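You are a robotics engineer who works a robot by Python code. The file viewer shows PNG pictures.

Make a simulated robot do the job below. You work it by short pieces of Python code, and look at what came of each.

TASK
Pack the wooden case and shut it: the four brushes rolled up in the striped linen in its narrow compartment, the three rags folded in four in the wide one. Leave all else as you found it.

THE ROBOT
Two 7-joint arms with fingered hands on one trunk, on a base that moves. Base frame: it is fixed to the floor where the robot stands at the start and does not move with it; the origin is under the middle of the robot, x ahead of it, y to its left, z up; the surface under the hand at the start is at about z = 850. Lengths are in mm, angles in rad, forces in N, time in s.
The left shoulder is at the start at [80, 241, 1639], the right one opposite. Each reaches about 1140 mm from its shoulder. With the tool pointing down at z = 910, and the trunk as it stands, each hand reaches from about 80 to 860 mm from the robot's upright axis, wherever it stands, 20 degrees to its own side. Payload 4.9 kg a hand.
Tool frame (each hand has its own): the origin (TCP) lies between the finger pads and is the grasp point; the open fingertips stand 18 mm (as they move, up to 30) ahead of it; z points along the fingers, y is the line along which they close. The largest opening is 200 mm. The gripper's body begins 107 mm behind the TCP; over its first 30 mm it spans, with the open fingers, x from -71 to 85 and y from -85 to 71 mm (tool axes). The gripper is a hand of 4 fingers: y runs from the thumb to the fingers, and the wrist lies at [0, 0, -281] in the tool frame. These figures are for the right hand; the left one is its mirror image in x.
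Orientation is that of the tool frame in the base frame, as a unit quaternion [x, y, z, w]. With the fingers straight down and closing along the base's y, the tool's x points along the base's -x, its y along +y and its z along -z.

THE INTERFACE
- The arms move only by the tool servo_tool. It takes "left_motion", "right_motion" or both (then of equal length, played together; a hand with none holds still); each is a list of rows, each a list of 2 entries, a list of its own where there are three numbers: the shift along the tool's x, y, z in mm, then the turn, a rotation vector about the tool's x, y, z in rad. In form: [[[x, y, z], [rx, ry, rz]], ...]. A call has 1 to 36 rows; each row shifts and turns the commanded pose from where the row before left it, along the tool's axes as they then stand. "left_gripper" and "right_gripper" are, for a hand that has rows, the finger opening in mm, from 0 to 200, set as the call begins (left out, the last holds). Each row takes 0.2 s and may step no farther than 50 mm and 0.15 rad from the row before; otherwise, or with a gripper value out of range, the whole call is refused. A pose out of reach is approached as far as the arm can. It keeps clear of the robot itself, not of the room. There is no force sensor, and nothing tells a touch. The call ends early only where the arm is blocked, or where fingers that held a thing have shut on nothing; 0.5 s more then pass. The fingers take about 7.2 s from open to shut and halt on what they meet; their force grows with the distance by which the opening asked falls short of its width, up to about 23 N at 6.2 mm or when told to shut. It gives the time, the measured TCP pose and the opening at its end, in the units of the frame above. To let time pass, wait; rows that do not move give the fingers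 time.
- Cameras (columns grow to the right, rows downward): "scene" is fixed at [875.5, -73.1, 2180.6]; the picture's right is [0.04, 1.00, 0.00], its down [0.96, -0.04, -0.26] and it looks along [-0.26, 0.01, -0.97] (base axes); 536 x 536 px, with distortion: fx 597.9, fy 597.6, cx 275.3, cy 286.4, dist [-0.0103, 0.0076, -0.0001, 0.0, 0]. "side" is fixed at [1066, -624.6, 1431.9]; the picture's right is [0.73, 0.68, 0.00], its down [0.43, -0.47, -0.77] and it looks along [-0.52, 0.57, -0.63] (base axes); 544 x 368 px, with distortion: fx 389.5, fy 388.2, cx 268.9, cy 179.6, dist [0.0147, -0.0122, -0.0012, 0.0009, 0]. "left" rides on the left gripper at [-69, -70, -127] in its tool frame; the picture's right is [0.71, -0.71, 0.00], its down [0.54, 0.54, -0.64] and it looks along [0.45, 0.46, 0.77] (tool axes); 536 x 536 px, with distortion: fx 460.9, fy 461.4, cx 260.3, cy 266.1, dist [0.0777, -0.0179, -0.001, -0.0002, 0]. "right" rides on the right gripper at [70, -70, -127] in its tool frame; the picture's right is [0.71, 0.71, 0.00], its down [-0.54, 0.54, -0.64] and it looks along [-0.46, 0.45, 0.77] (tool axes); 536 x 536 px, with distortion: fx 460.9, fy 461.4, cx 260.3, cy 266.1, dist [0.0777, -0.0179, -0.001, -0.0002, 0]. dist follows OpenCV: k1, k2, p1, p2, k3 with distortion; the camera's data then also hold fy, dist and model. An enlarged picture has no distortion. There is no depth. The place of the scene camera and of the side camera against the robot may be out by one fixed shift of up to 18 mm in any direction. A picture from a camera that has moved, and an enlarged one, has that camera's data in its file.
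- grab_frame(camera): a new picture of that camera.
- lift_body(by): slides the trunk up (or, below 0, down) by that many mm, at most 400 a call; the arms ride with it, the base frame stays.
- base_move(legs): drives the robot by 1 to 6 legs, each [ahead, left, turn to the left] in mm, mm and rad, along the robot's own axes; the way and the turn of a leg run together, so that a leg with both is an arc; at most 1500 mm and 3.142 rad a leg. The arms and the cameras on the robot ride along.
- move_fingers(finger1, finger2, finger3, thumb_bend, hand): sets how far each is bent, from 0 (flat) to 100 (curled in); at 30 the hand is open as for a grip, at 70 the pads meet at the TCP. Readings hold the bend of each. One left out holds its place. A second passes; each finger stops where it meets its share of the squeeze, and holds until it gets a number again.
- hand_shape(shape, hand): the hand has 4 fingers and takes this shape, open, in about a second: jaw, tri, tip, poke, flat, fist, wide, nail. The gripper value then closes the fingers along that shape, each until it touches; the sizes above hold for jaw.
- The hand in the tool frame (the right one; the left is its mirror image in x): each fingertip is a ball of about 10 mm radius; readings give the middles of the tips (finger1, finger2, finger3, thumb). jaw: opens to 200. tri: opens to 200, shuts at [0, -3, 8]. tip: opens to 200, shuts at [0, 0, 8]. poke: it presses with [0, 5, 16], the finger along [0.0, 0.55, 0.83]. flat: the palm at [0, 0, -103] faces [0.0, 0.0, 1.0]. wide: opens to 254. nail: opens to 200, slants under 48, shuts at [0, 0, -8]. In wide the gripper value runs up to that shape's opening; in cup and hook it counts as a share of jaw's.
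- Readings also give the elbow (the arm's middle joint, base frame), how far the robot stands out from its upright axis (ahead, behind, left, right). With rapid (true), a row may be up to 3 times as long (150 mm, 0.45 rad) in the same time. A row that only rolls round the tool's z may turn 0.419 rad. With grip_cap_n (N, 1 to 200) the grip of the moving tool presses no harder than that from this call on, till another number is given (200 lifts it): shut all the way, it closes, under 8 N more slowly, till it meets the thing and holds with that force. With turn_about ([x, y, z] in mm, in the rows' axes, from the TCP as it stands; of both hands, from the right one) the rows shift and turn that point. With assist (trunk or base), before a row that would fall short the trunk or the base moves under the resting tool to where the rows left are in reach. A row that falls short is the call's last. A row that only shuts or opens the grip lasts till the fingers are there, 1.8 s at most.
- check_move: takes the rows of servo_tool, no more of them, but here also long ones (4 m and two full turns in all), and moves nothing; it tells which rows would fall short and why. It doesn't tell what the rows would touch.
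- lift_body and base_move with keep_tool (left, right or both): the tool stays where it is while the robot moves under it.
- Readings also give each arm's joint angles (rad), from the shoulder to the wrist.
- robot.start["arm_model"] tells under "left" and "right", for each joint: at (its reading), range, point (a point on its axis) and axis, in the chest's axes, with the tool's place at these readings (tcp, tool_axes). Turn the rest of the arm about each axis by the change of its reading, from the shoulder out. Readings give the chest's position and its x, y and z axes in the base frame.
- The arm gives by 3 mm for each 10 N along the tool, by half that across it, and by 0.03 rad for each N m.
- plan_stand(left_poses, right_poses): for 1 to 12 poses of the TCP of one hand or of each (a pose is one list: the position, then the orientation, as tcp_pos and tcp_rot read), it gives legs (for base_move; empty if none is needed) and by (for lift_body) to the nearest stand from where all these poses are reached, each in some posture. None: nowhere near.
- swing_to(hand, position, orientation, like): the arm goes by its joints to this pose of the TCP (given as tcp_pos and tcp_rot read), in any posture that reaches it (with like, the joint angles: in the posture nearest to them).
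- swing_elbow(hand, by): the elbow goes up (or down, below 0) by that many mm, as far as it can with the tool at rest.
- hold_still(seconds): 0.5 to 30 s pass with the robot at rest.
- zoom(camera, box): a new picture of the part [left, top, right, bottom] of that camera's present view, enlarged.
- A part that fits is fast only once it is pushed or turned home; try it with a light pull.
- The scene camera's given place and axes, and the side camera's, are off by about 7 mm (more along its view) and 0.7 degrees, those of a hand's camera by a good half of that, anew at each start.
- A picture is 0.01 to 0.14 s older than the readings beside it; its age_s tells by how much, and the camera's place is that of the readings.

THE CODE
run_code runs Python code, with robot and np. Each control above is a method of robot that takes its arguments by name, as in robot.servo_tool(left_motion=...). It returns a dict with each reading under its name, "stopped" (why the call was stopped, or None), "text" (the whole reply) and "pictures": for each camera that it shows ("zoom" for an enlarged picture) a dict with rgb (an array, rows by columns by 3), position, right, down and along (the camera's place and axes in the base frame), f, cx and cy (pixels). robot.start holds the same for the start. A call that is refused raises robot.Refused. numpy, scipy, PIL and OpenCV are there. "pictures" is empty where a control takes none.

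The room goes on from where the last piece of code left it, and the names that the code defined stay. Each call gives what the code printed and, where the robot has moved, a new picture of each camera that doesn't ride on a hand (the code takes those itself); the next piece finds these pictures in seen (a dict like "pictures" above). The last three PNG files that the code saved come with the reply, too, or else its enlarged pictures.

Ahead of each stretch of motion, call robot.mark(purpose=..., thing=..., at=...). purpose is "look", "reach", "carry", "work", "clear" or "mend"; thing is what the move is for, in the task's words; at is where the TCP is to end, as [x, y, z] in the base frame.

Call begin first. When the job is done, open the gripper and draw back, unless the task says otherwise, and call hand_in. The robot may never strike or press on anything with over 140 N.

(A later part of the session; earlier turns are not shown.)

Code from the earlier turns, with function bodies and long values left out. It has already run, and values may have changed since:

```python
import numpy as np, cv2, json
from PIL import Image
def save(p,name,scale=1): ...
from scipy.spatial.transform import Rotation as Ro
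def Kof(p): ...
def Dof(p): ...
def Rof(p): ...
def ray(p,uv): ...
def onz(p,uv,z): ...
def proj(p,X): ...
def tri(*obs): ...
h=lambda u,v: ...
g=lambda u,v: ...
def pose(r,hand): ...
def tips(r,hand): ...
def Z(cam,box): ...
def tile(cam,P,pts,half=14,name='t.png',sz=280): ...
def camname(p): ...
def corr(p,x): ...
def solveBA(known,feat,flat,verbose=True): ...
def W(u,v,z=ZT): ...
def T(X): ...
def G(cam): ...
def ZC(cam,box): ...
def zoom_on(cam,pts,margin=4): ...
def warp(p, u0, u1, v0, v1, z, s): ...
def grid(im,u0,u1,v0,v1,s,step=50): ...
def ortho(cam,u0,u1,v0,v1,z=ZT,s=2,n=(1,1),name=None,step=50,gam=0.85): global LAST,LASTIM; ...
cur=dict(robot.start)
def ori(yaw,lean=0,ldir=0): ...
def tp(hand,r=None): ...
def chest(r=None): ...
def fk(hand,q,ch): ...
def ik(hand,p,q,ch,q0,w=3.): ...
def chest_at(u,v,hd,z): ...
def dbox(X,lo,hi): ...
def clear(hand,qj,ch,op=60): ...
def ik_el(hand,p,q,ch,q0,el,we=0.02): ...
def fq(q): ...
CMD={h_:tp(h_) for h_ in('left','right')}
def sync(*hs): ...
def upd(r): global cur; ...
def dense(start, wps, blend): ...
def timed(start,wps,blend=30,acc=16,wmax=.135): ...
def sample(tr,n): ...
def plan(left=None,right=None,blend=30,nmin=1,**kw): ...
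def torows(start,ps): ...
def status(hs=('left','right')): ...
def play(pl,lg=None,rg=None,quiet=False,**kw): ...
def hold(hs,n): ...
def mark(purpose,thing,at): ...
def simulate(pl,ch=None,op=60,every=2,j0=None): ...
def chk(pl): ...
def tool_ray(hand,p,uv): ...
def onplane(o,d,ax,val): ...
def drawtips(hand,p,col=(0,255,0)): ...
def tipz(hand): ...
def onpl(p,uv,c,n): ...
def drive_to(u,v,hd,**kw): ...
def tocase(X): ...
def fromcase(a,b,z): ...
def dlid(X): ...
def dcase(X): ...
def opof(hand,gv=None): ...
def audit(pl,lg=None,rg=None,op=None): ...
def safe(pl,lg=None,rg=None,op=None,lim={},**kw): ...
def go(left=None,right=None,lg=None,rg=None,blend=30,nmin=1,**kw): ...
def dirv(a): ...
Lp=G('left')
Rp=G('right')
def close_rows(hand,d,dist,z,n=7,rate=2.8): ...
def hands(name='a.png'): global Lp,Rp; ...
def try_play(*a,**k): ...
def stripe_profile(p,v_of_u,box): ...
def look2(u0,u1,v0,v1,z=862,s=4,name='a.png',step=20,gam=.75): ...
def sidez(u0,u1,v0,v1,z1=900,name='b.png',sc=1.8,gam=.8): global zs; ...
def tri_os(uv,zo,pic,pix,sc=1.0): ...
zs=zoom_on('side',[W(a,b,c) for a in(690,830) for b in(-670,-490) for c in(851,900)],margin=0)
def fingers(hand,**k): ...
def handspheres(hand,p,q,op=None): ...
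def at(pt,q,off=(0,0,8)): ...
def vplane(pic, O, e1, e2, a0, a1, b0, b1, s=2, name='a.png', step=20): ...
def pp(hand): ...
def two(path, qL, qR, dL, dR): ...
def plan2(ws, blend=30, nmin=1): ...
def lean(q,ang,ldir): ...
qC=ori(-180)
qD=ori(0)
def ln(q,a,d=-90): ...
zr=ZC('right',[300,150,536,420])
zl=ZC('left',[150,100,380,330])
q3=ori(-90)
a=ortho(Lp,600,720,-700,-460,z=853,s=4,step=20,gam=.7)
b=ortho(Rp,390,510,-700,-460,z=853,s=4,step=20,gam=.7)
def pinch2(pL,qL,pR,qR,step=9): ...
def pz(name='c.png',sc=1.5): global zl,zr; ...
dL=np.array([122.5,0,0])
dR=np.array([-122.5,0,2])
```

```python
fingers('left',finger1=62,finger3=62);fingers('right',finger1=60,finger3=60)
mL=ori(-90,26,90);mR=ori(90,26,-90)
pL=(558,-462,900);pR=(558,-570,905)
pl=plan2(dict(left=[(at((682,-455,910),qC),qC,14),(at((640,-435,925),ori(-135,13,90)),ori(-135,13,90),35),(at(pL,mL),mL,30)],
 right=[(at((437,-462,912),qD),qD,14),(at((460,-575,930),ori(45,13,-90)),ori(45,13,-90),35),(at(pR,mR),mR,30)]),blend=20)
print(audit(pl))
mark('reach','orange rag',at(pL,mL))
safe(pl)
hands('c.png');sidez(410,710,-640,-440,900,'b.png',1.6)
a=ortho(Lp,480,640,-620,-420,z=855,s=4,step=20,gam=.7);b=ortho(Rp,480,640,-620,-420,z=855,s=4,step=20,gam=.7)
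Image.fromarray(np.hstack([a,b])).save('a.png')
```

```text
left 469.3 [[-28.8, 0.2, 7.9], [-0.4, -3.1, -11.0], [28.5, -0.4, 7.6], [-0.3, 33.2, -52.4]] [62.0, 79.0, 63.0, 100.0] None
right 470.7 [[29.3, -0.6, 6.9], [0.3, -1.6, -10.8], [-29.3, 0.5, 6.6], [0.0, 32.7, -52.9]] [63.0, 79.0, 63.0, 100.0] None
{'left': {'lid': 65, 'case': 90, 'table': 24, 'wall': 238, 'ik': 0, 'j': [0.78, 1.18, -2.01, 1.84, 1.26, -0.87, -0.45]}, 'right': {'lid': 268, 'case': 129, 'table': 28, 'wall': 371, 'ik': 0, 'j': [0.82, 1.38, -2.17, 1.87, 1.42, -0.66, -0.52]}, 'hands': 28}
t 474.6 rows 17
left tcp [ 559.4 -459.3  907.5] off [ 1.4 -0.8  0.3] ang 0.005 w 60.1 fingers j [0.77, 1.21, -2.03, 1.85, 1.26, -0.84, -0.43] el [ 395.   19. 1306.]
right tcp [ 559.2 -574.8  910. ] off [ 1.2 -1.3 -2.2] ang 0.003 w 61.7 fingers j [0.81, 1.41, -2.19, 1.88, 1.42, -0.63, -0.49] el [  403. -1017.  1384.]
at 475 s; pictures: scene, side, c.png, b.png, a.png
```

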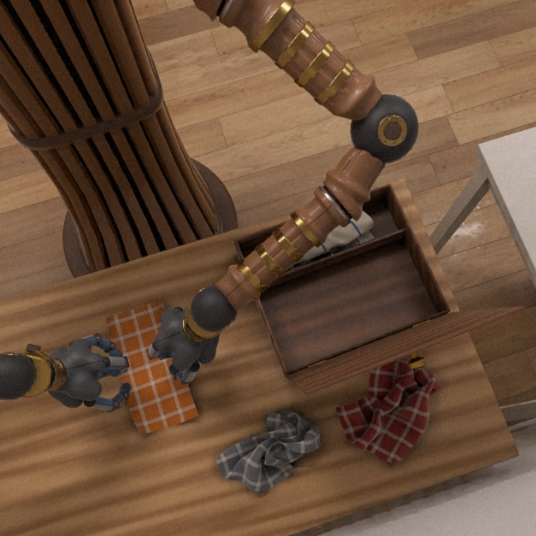

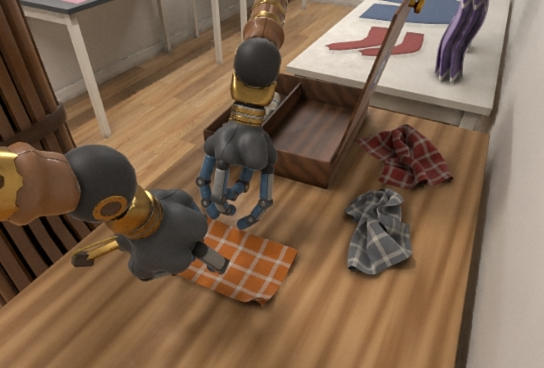

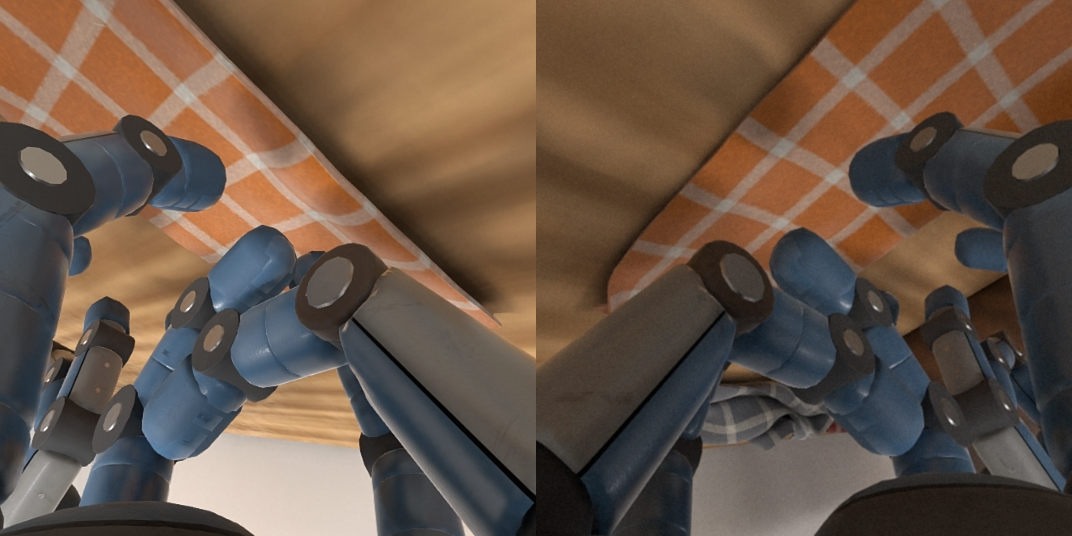

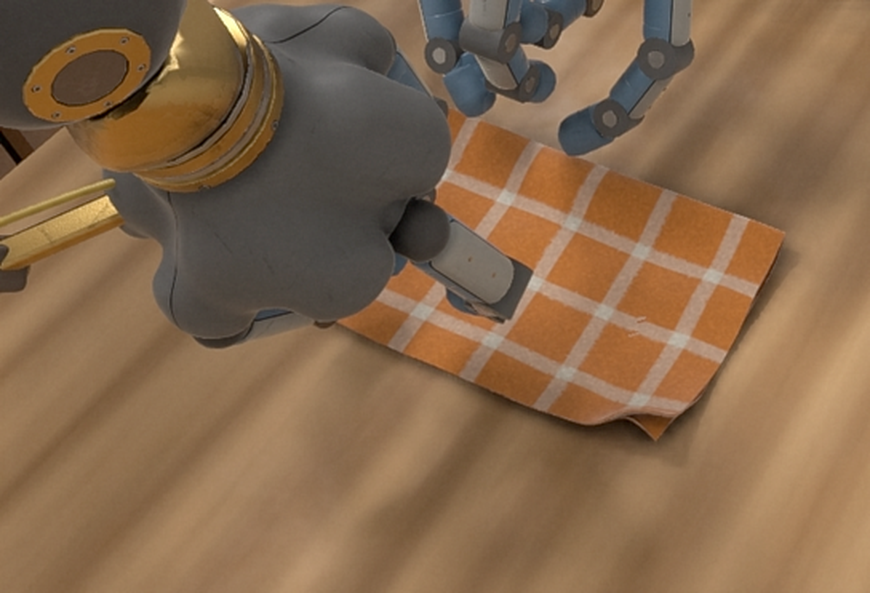

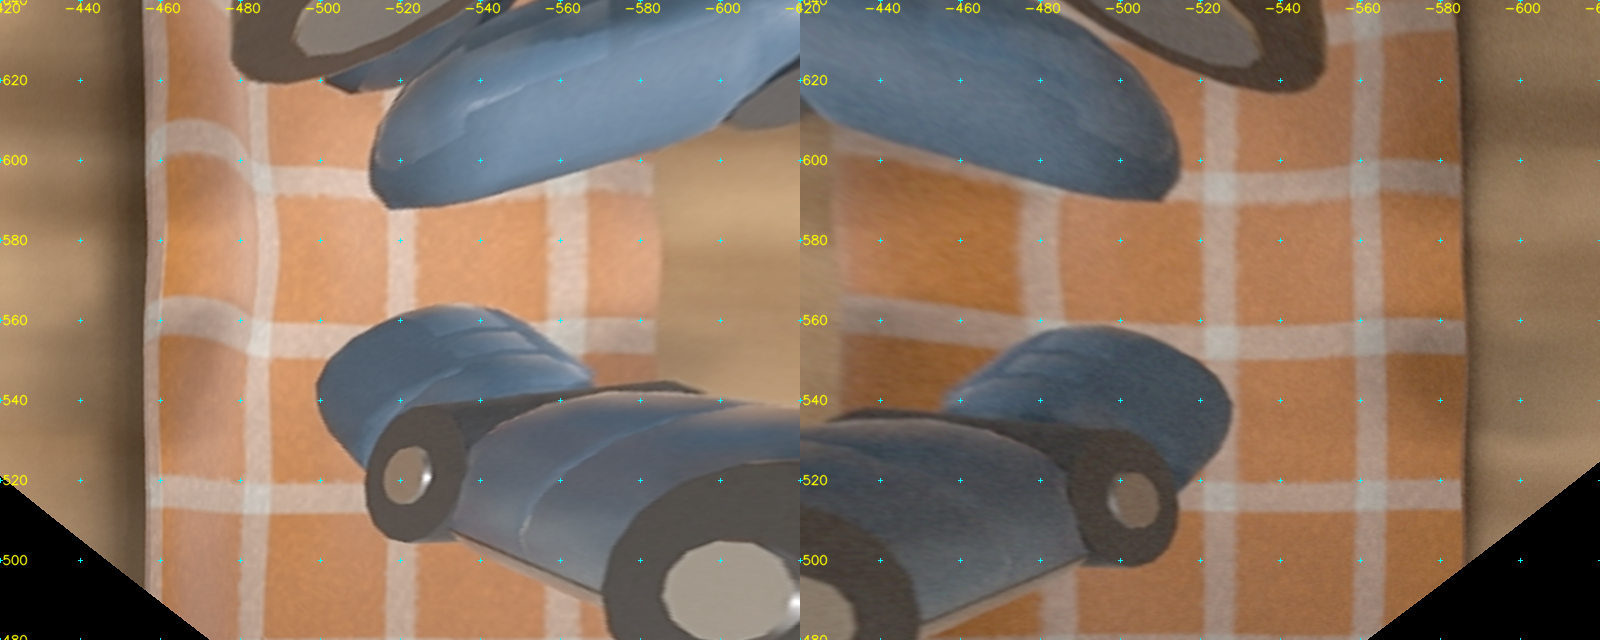

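```python
fingers('right',finger2=54)
mL=ori(-90,28,90);mR=ori(90,28,-90)
pL=(557.5,-462.5,861.5);pR=(557.5,-566,885)
pl=plan2(dict(left=[(at(pL,mL),mL,9)],right=[(at(pR,mR),mR,9)]))
safe(pl);print(tipz('left'),tipz('right'))
fingers('left',finger1=74,finger3=74)
print(tipz('left'),tipz('right'),cur['right_fingertips'])
hands('c.png');sidez(410,710,-640,-440,900,'b.png',1.6)
zr=ZC('right',[100,20,400,320]);save((255*(zr['rgb']/255.)**.65).astype(np.uint8),'a.png',1.7)
```

```text
right 475.9 [[34.1, 0.1, 8.8], [-0.3, 25.3, 4.0], [-34.7, -0.3, 8.1], [0.0, 34.2, -51.6]] [60.0, 65.0, 60.0, 100.0] None
t 477.4 rows 5
left tcp [ 558.7 -458.7  870. ] off [1.2 0.1 1.4] ang 0.003 w 59.4 fingers j [0.79, 1.15, -2.06, 1.78, 1.27, -0.78, -0.51] el [ 381.   15. 1280.]
right tcp [ 558.5 -570.3  889.2] off [ 1.  -0.6 -2.9] ang 0.006 w 59.2 fingers j [0.81, 1.37, -2.21, 1.84, 1.42, -0.59, -0.54] el [  400. -1014.  1366.]
[[ 528.7 -463.2  863.5]
 [ 559.1 -451.9  877.5]
 [ 587.4 -463.5  863.6]
 [ 559.4 -463.3  931.1]] [[ 524.4 -566.2  881.4]
 [ 558.6 -523.2  905.2]
 [ 593.2 -566.8  882. ]
 [ 557.8 -562.7  948.4]]
left 478.8 [[-11.1, 0.8, 6.5], [-0.4, -2.9, -11.2], [10.1, 0.7, 5.9], [1.9, 33.0, -53.2]] [70.0, 79.0, 71.0, 100.0] None
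[[ 547.6 -462.6  863.5]
 [ 558.4 -451.1  877.4]
 [ 568.8 -462.3  864. ]
 [ 560.7 -463.1  931.4]] [[ 524.9 -566.4  881.5]
 [ 559.1 -523.4  905.3]
 [ 593.7 -567.   882.1]
 [ 558.3 -562.9  948.5]] [[34.1, 0.1, 8.8], [-0.2, 49.2, 7.8], [-34.7, -0.3, 8.1], [0.5, 34.3, -48.9]]
at 479 s; pictures: scene, side, c.png, b.png, a.png
```

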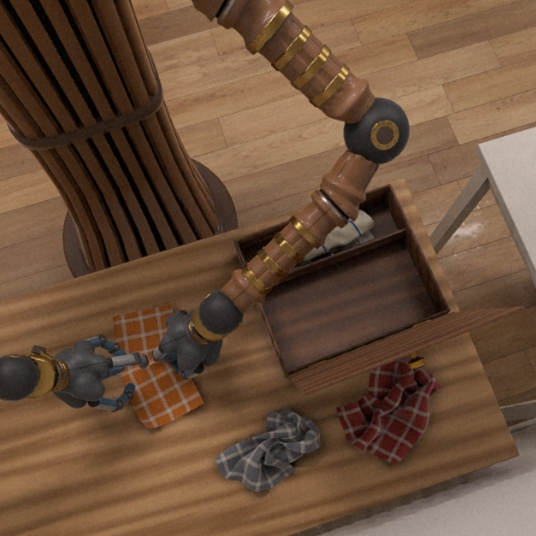

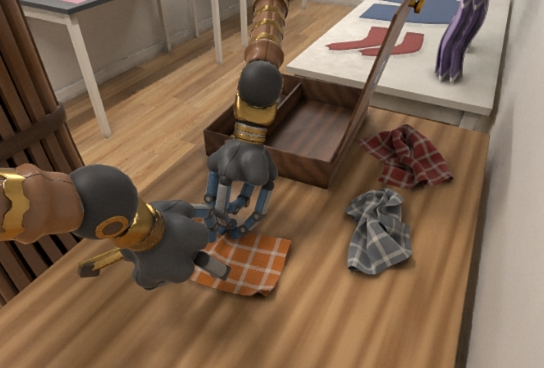

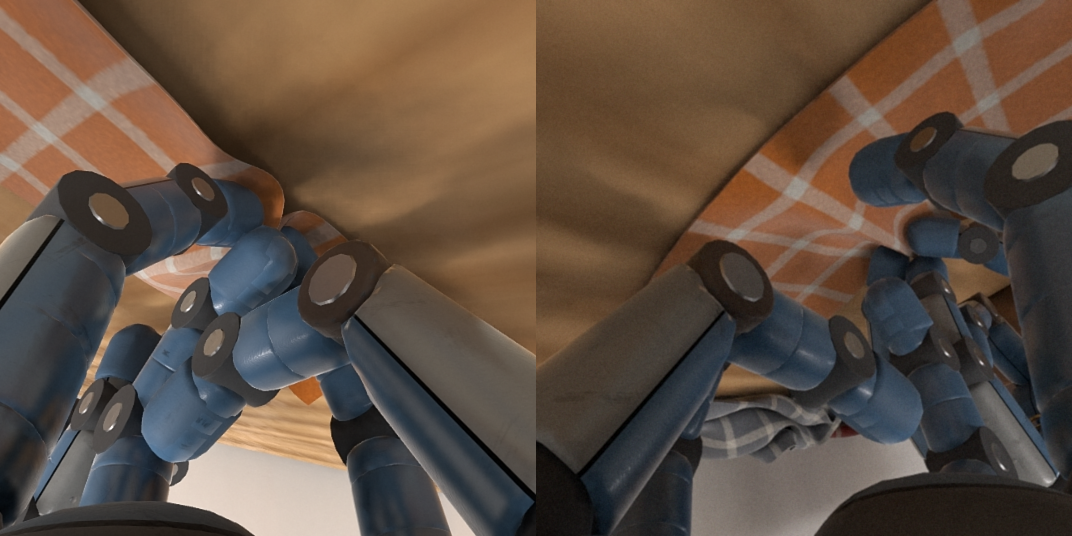

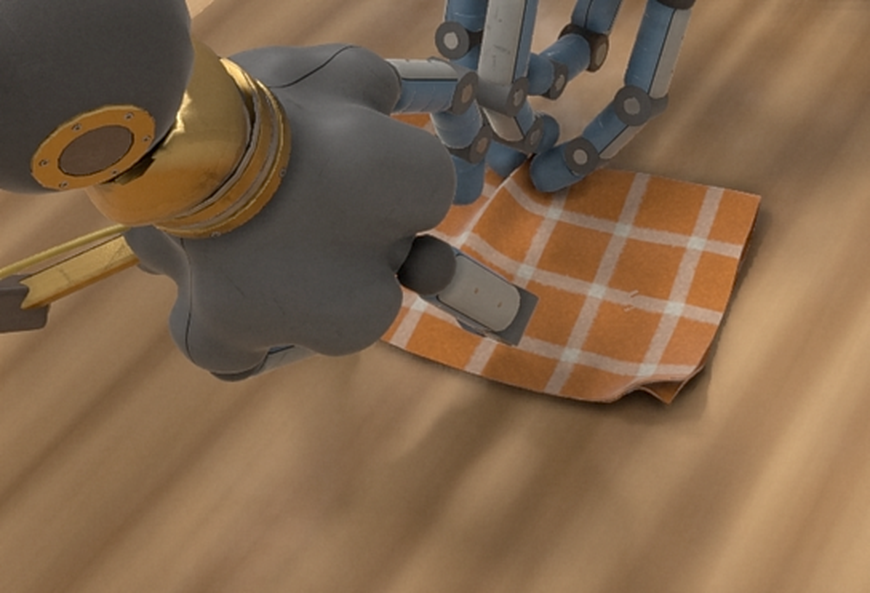

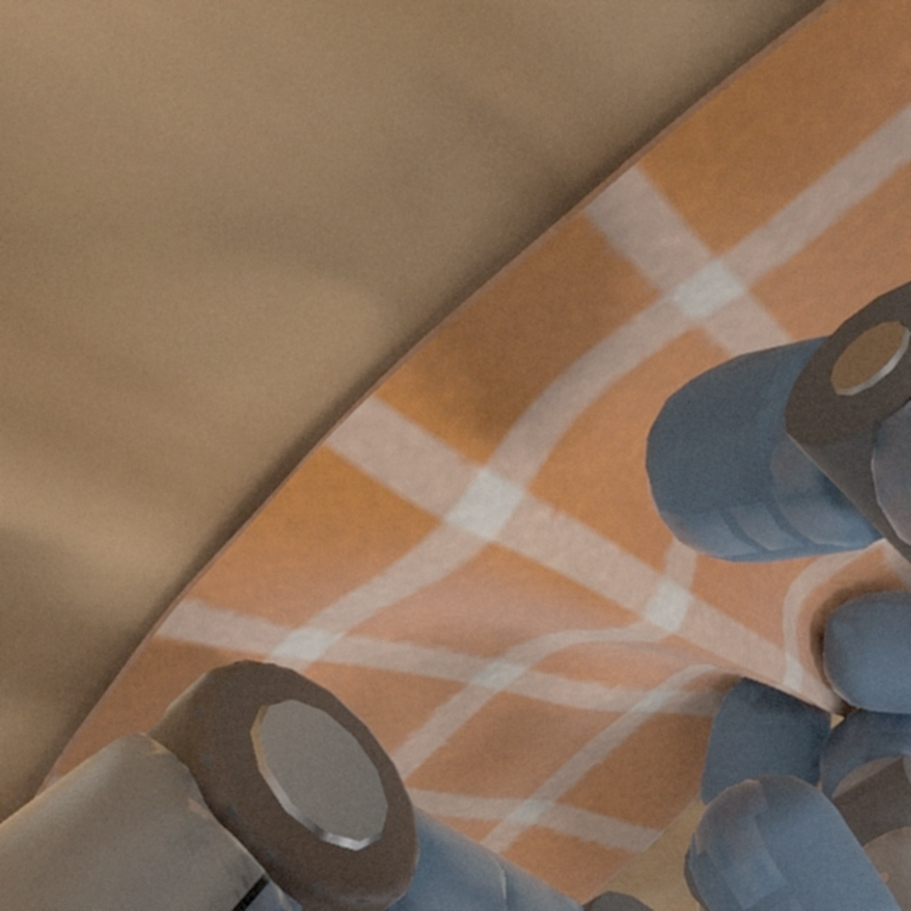

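```python
ortho(Rp,480,640,-620,-480,z=855,s=5,step=20,gam=.7,name='a.png')
print(audit(plan(right=[(at((557.5,-565,863),mR),mR,8)])))
```

```text
{'right': {'lid': 289, 'case': 258, 'table': 2, 'wall': 368, 'ik': 0, 'j': [0.8, 1.33, -2.22, 1.79, 1.45, -0.58, -0.59]}, 'hands': 7}
at 479 s; pictures: a.png
```

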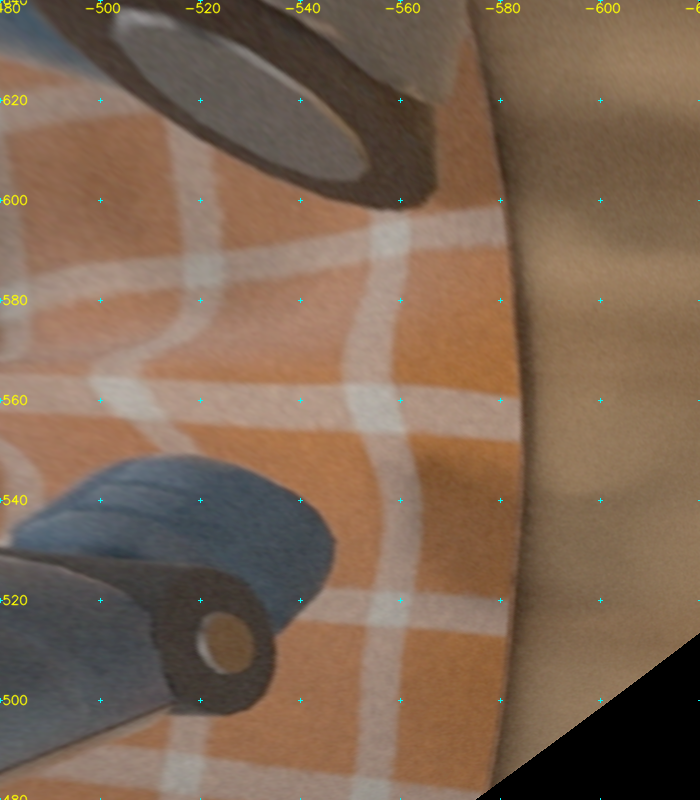

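```python
mR=ori(90,31,-90)
mark('reach','orange rag',at((557.5,-562,863),mR))
safe(plan(right=[(at((557,-561.5,863.3),mR),mR,7)]),lim=dict(hands=4))
print(tipz('right'))
fingers('right',finger1=74,finger3=74)
play(hold(['right'],3));print(tipz('right'))
zr0=ZC('right',[130,80,380,330])
mark('work','orange rag',at((557.5,-562,890),mR))
safe(plan2(dict(left=[(at((557.5,-461,888),mL),mL,8)],right=[(at((557,-562,891),mR),mR,8)])),lim=dict(hands=4))
zr=ZC('right',[130,80,380,330])
save(np.hstack([(255*(z['rgb']/255.)**.6).astype(np.uint8) for z in (zr0,zr)]),'a.png',1.6)
hands('c.png');print(cur['right_fingertips'])
```

```text
t 480.1 rows 4
right tcp [ 558.4 -566.9  869.3] off [ 1.4 -1.2 -0.9] ang 0.003 w 58.4 fingers j [0.83, 1.31, -2.22, 1.79, 1.48, -0.56, -0.66] el [  388. -1015.  1340.]
[[ 524.  -561.9  863.2]
 [ 558.6 -520.7  887.9]
 [ 592.8 -561.5  862.6]
 [ 558.1 -563.   927.6]]
right 481.4 [[14.8, 1.9, 8.4], [-0.2, 49.2, 7.8], [-15.1, 2.0, 8.0], [0.8, 34.3, -49.6]] [68.0, 54.0, 68.0, 99.0] None
t 482.5 rows 3
right tcp [ 558.4 -566.3  869. ] off [ 1.4 -0.6 -1.2] ang 0.003 w 50.8 fingers j [0.83, 1.31, -2.22, 1.79, 1.48, -0.56, -0.66] el [  388. -1015.  1340.]
[[ 547.9 -561.6  864.4]
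 [ 558.6 -520.   887.6]
 [ 570.  -560.1  863.5]
 [ 557.5 -562.3  929.2]]
t 483.8 rows 4
left tcp [ 558.7 -457.4  894.8] off [ 1.2 -0.2 -0.3] ang 0.003 w 53.5 fingers j [0.79, 1.19, -2.05, 1.83, 1.28, -0.8, -0.48] el [ 385.   23. 1296.]
right tcp [ 558.  -567.6  895.2] off [ 1.  -1.5 -2.7] ang 0.006 w 52.7 fingers j [0.84, 1.35, -2.2, 1.84, 1.48, -0.57, -0.62] el [  390. -1022.  1360.]
[[9.6, -1.0, 6.4], [-0.2, 49.2, 7.8], [-10.8, 0.2, 6.5], [-0.1, 34.0, -49.8]]
at 484 s; pictures: scene, side, a.png, c.png
```

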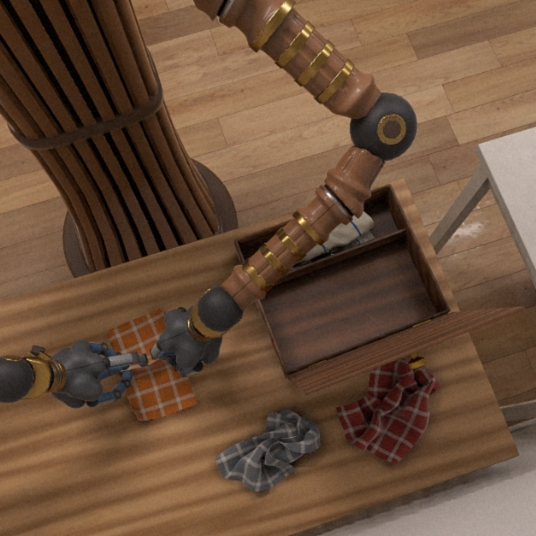

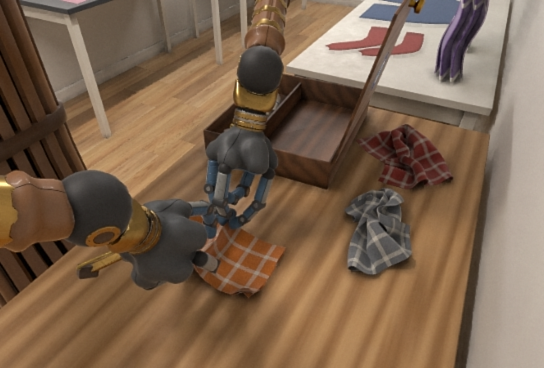

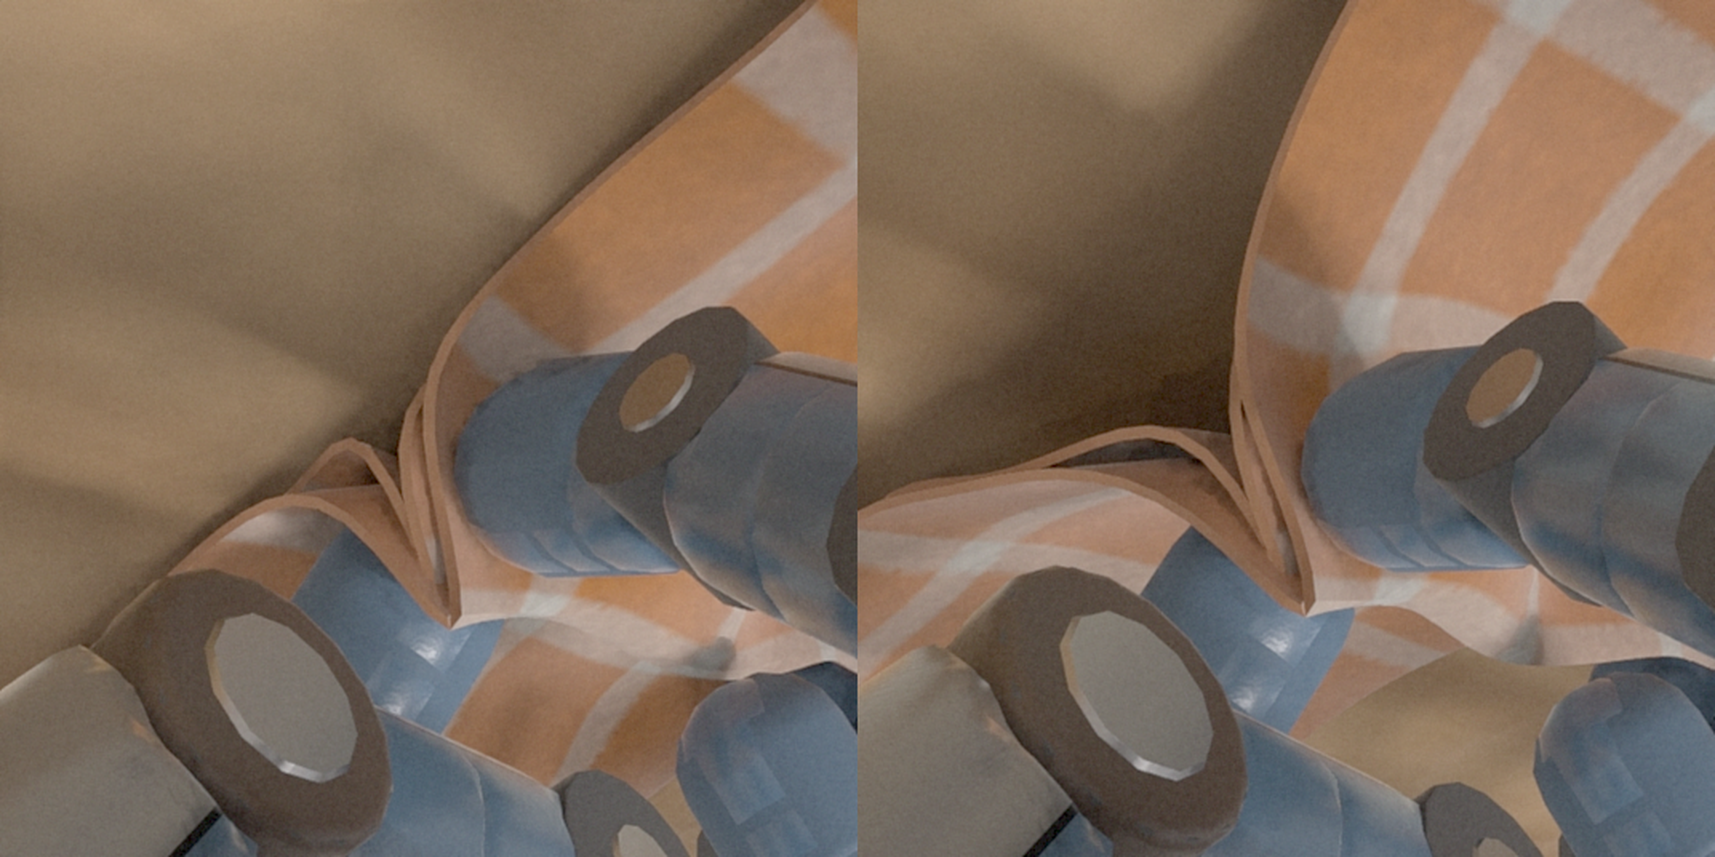

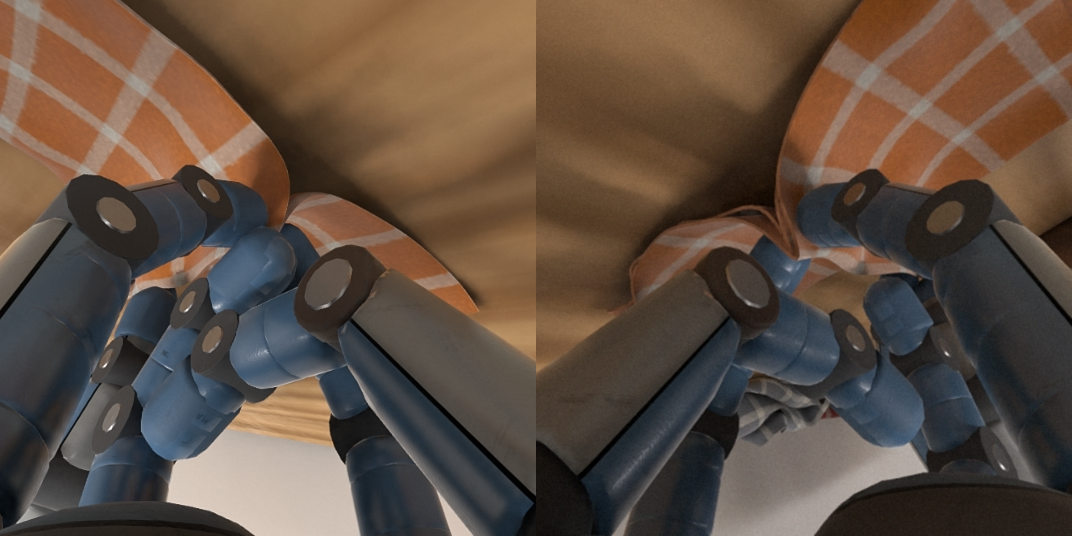

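```python
mark('work','orange rag',(557,-457,1085))
dL=np.array([0,50.5,0]);dR=np.array([0,-50.5,2.5])
safe(plan2(two([((557.5,-510,960),22),((557.5,-490,1078),28)],mL,mR,dL,dR)),lim=dict(hands=4))
hands('c.png');sidez(520,600,-580,-400,1090,'b.png',1.6)
ortho('scene',330,720,-290,170,z=921,s=2.2,n=(1,2),name='a.png',step=50)
print([fromcase(a,b,921).round(0) for a in(-161,-43,153,161) for b in(-191,191)])
```

```text
t 486.3 rows 9
left tcp [ 558.4 -436.4 1083.9] off [ 0.9 -0.2 -0.3] ang 0.003 w 53.3 fingers j [0.87, 1.42, -1.82, 2.09, 1.49, -0.97, -0.39] el [ 387.   69. 1404.]
right tcp [ 558.3 -545.  1084.2] off [ 0.8 -0.9 -2.3] ang 0.006 w 52.5 fingers j [0.87, 1.61, -1.97, 2.1, 1.64, -0.7, -0.46] el [  396. -1040.  1482.]
[array([ 361., -257.,  921.]), array([345., 125., 921.]), array([ 479., -252.,  921.]), array([463., 130., 921.]), array([ 675., -243.,  921.]), array([659., 138., 921.]), array([ 683., -243.,  921.]), array([667., 139., 921.])]
at 487 s; pictures: scene, side, c.png, b.png, a.png
```

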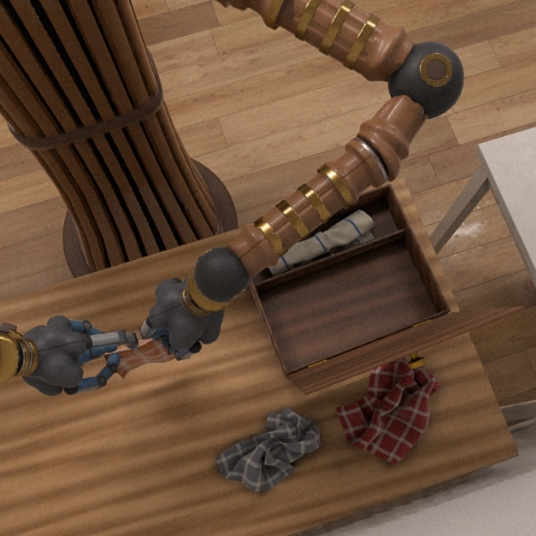

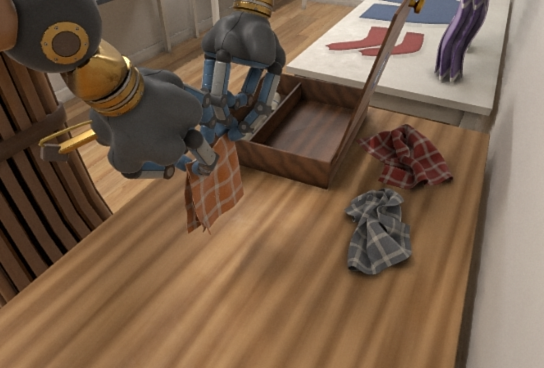

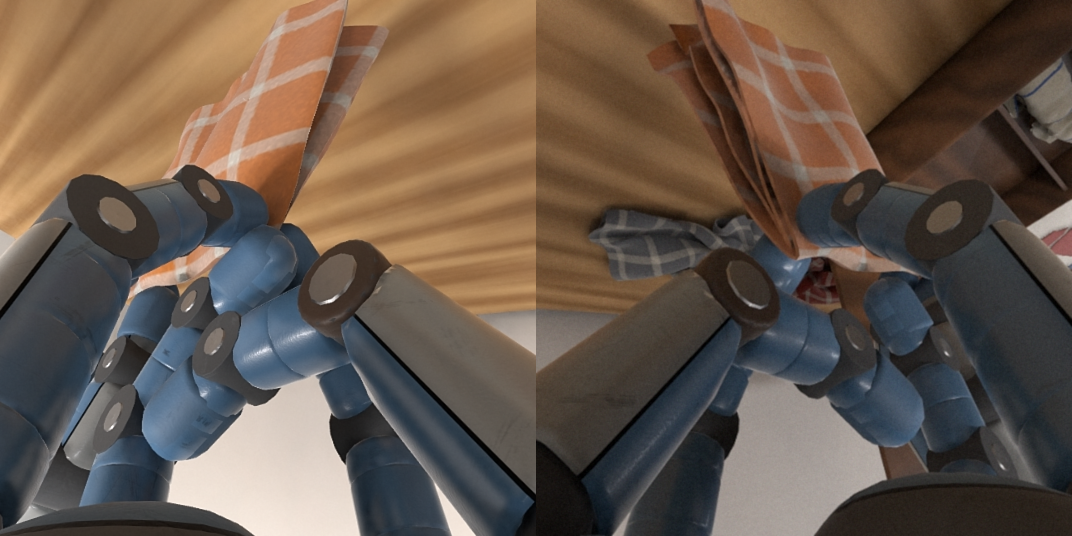

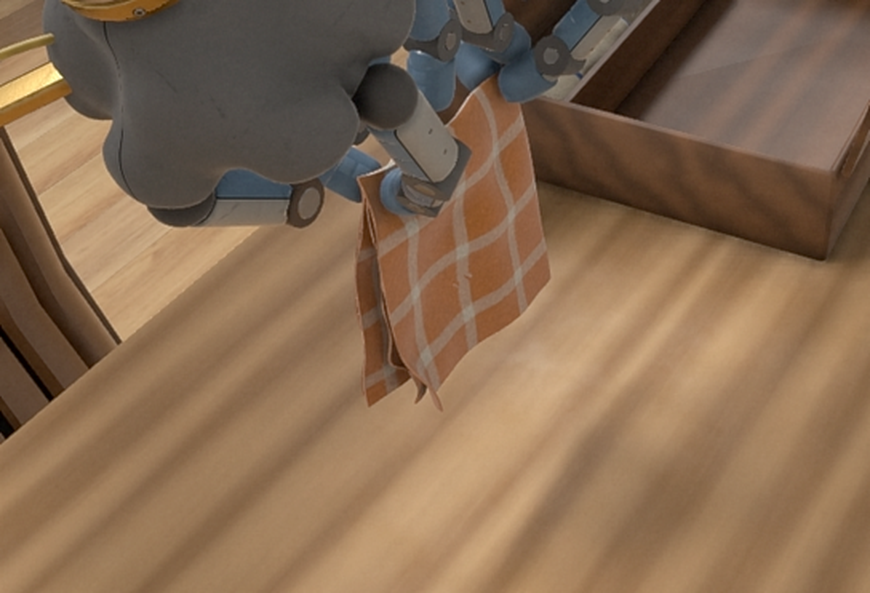

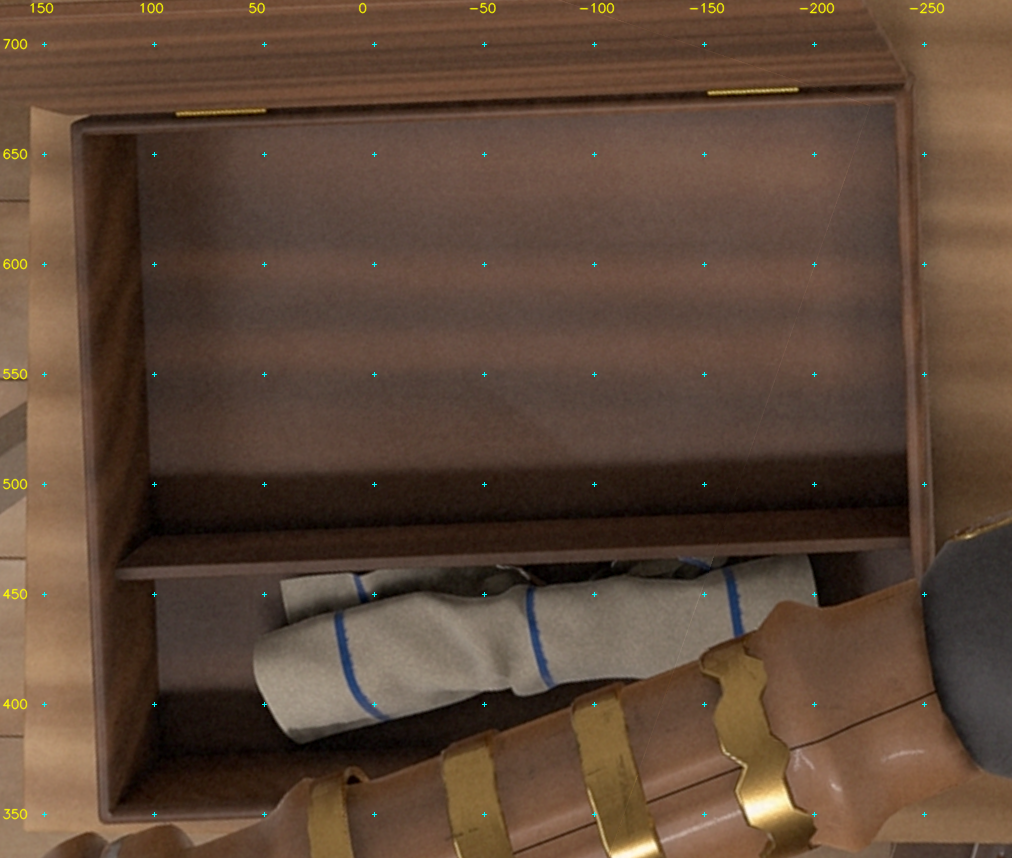

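```python
Rz=lambda d:Ro.from_euler('z',d,degrees=True)
def caseplan(b,wps,half=50.5,pre=[]):
    # wps: (a,z,lean toward robot,step)
    rz=Rz(2.4);L=[];R=[]
    for p,s in pre:
        L.append((at(np.array(p)+[0,half,0],mL,(0,0,7)),mL,s));R.append((at(np.array(p)+[0,-half,2.5],mR,(0,0,7)),mR,s))
    for a,z,la,s in wps:
        qa=lean(rz*mL,la,182.4);qb=lean(rz*mR,la,182.4)
        L.append((at(fromcase(a,b+half,z),qa,(0,0,7)),qa,s));R.append((at(fromcase(a,b-half,z+2.5),qb,(0,0,7)),qb,s))
    return plan2(dict(left=L,right=R))
wps=[(70,1078,5,40),(122,1020,14,28),(112,985,12,18),(55,925,2,18),(20,897,0,12)]
pl=caseplan(80,wps,pre=[((557.5,-200,1080),40)])
print(len(pl['left']),audit(pl))
for k in range(0,len(pl['left']),3):
    a=audit({h:pl[h][k:k+1] for h in pl});print(k,pl['left'][k][0].round(),a['left']['lid'],a['right']['lid'],a['left']['case'],a['right']['case'],a['right']['j'],a['left']['j'])
```

```text
28 {'left': {'lid': 10, 'case': -3, 'table': 37, 'wall': 326, 'ik': 0, 'j': [1.49, 1.23, -1.92, 1.39, 1.8, -1.21, -1.71]}, 'right': {'lid': 10, 'case': 10, 'table': 40, 'wall': 319, 'ik': 0, 'j': [-0.34, 1.22, -1.85, 1.02, 1.53, -0.63, -0.25]}, 'hands': 10}
0 [ 558. -424. 1084.] 142 279 216 290 [0.84, 1.6, -1.96, 2.08, 1.64, -0.7, -0.45] [0.89, 1.42, -1.83, 2.08, 1.51, -0.97, -0.42]
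3 [ 558. -326. 1085.] 107 204 167 222 [0.63, 1.58, -1.94, 2.03, 1.53, -0.7, -0.22] [1.09, 1.43, -1.83, 2.08, 1.61, -1.01, -0.65]
6 [ 558. -210. 1086.] 89 130 151 164 [0.38, 1.55, -1.9, 1.9, 1.46, -0.72, -0.04] [1.29, 1.42, -1.81, 2.01, 1.72, -1.11, -0.94]
9 [ 562.  -94. 1086.] 81 86 169 157 [0.13, 1.54, -1.88, 1.7, 1.47, -0.73, 0.02] [1.43, 1.4, -1.76, 1.88, 1.79, -1.22, -1.2]
12 [ 573.   21. 1085.] 69 70 168 170 [-0.13, 1.53, -1.87, 1.41, 1.54, -0.72, -0.05] [1.5, 1.36, -1.7, 1.68, 1.83, -1.32, -1.45]
15 [ 608.   79. 1050.] 31 31 122 124 [-0.29, 1.48, -1.9, 1.16, 1.5, -0.67, -0.14] [1.49, 1.3, -1.67, 1.5, 1.8, -1.27, -1.64]
18 [619.  79. 996.] 11 11 68 70 [-0.32, 1.4, -1.92, 1.06, 1.46, -0.61, -0.17] [1.47, 1.23, -1.71, 1.42, 1.77, -1.2, -1.72]
21 [586.  78. 955.] 29 29 48 54 [-0.34, 1.34, -1.91, 1.02, 1.56, -0.61, -0.25] [1.46, 1.22, -1.78, 1.39, 1.77, -1.23, -1.71]
24 [554.  77. 924.] 50 50 17 38 [-0.35, 1.28, -1.89, 1.0, 1.62, -0.61, -0.29] [1.47, 1.21, -1.84, 1.37, 1.77, -1.25, -1.7]
27 [528.  76. 903.] 69 69 -3 10 [-0.35, 1.25, -1.91, 1.03, 1.59, -0.6, -0.25] [1.5, 1.2, -1.88, 1.39, 1.76, -1.24, -1.71]
at 487 s; pictures: none, as the robot has not moved
```

```python
wps=[(70,1078,5,40),(118,1020,15,28),(108,985,13,18),(55,927,2,18),(20,901,0,12)]
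pl=caseplan(70,wps,pre=[((557.5,-200,1080),40)])
print(audit(pl))
mark('carry','orange rag',pl['left'][-1][0])
safe(pl,lim=dict(hands=4))
hands('c.png');sidez(470,670,-80,100,940,'b.png',1.6)
```

```text
{'left': {'lid': 15, 'case': 5, 'table': 41, 'wall': 330, 'ik': 0, 'j': [1.49, 1.24, -1.92, 1.42, 1.8, -1.2, -1.69]}, 'right': {'lid': 15, 'case': 13, 'table': 44, 'wall': 324, 'ik': 0, 'j': [-0.31, 1.23, -1.86, 1.07, 1.52, -0.63, -0.22]}, 'hands': 10}
t 493.5 rows 27
left tcp [531.7  66.7 906.2] off [ 2.9  1.2 -1. ] ang 0.005 w 54.6 fingers j [1.5, 1.25, -1.93, 1.44, 1.8, -1.18, -1.68] el [ 141.  173. 1325.]
right tcp [536.1 -43.5 906.8] off [ 2.7 -1.3 -2.7] ang 0.005 w 52.5 fingers j [-0.3, 1.24, -1.87, 1.09, 1.5, -0.62, -0.19] el [ 463. -562. 1323.]
at 494 s; pictures: scene, side, c.png, b.png
```

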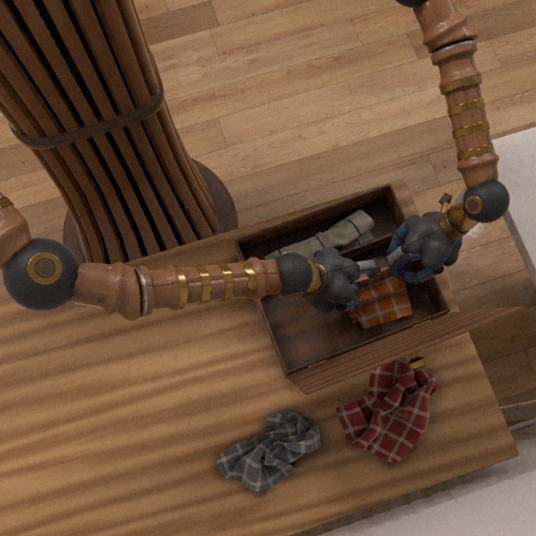

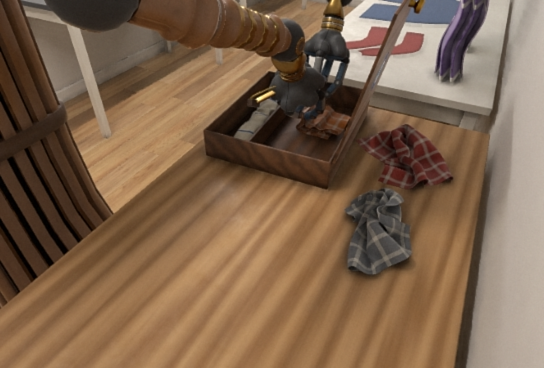

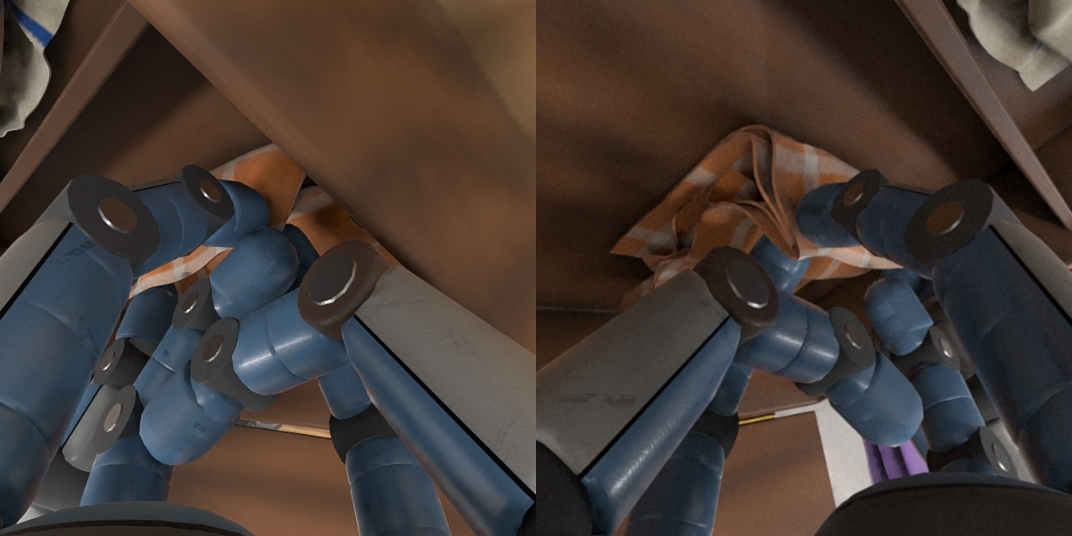

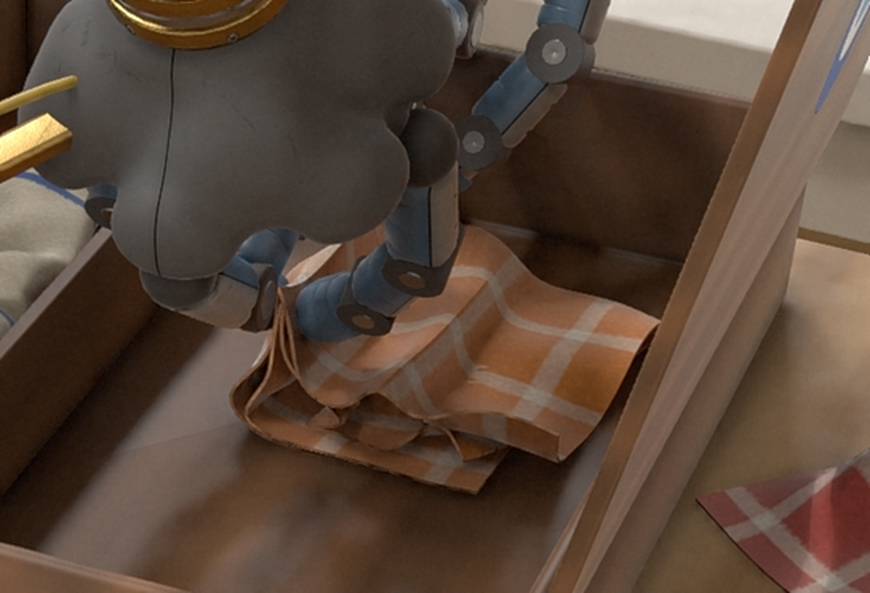

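```python
ortho('scene',440,700,-110,140,z=865,s=3.6,name='a.png',step=20)
for nm,px in dict(botend=(475,492),nose=(232,400),topend=(560,460),topendF=(660,322),in2=(465,460)).items():
    print(nm,[tocase(T(onz(zs,(px[0]/1.6,px[1]/1.6),z))).round(0) for z in (860,870,880)])
```

```text
botend [array([[100.,  -6., 860.]]), array([[104., -21., 870.]]), array([[107., -36., 880.]])]
nose [array([[  4.,  15., 860.]]), array([[ 10.,  -1., 870.]]), array([[ 15., -16., 880.]])]
topend [array([[120.,  25., 860.]]), array([[124.,   9., 870.]]), array([[127.,  -6., 880.]])]
topendF [array([[127., 129., 860.]]), array([[131., 112., 870.]]), array([[134.,  95., 880.]])]
in2 [array([[ 91.,  11., 860.]]), array([[ 95.,  -4., 870.]]), array([[ 98., -19., 880.]])]
at 494 s; pictures: a.png
```

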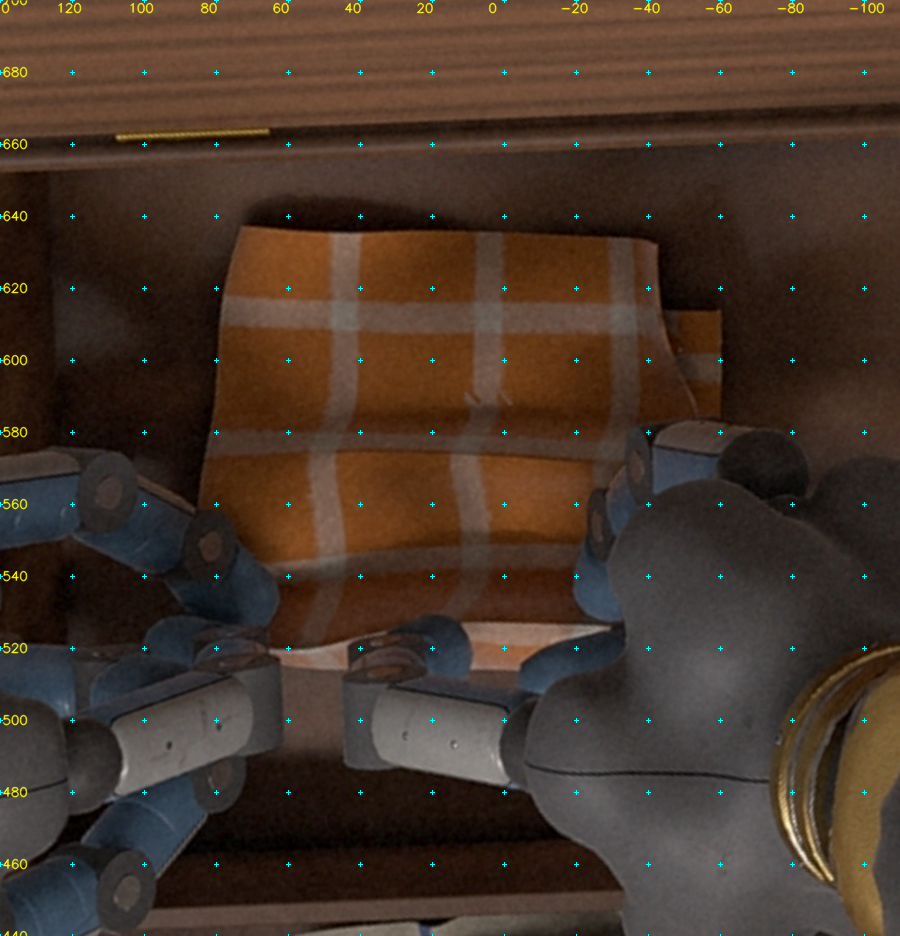

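```python
pl=caseplan(70,[(-1,915,-4,8)])
print(audit(pl));safe(pl,lim=dict(hands=4))
sidez(470,670,-80,100,940,'a.png',1.4)
mark('clear','orange rag',CMD['left'][0]+[0,20,60])
fingers('left',finger1=67,finger3=67);fingers('right',finger1=67,finger3=67)
print(audit(hold(['left','right'],1)))
sidez(470,670,-80,100,940,'b.png',1.4);hands('c.png')
```

```text
{'left': {'lid': 75, 'case': 6, 'table': 45, 'wall': 415, 'ik': 0, 'j': [1.5, 1.28, -1.95, 1.46, 1.82, -1.24, -1.63]}, 'right': {'lid': 75, 'case': 8, 'table': 47, 'wall': 405, 'ik': 0, 'j': [-0.28, 1.24, -1.84, 1.13, 1.57, -0.67, -0.22]}, 'hands': 10}
t 495.6 rows 4
left tcp [511.1  63.9 920.3] off [ 2.9 -0.8 -0.9] ang 0.006 w 53.8 fingers j [1.5, 1.28, -1.94, 1.46, 1.82, -1.25, -1.64] el [ 138.  177. 1336.]
right tcp [515.7 -44.7 921. ] off [ 2.9 -1.5 -2.5] ang 0.005 w 52.7 fingers j [-0.28, 1.24, -1.84, 1.13, 1.55, -0.67, -0.21] el [ 466. -570. 1323.]
left 496.6 [[-17.0, -0.9, 8.2], [0.0, -3.9, -11.4], [17.3, 0.6, 7.6], [-0.6, 33.2, -52.5]] [67.0, 79.0, 67.0, 100.0] None
right 497.9 [[17.4, 0.1, 8.2], [-0.2, 49.2, 7.8], [-16.5, 0.0, 7.9], [0.6, 34.0, -49.3]] [67.0, 54.0, 67.0, 100.0] None
{'left': {'lid': 86, 'case': 3, 'table': 53, 'wall': 424, 'ik': 0, 'j': [1.5, 1.28, -1.94, 1.47, 1.81, -1.24, -1.63]}, 'right': {'lid': 87, 'case': 4, 'table': 56, 'wall': 414, 'ik': 0, 'j': [-0.28, 1.24, -1.83, 1.13, 1.56, -0.67, -0.22]}, 'hands': 10}
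at 498 s; pictures: scene, side, a.png, b.png, c.png
```

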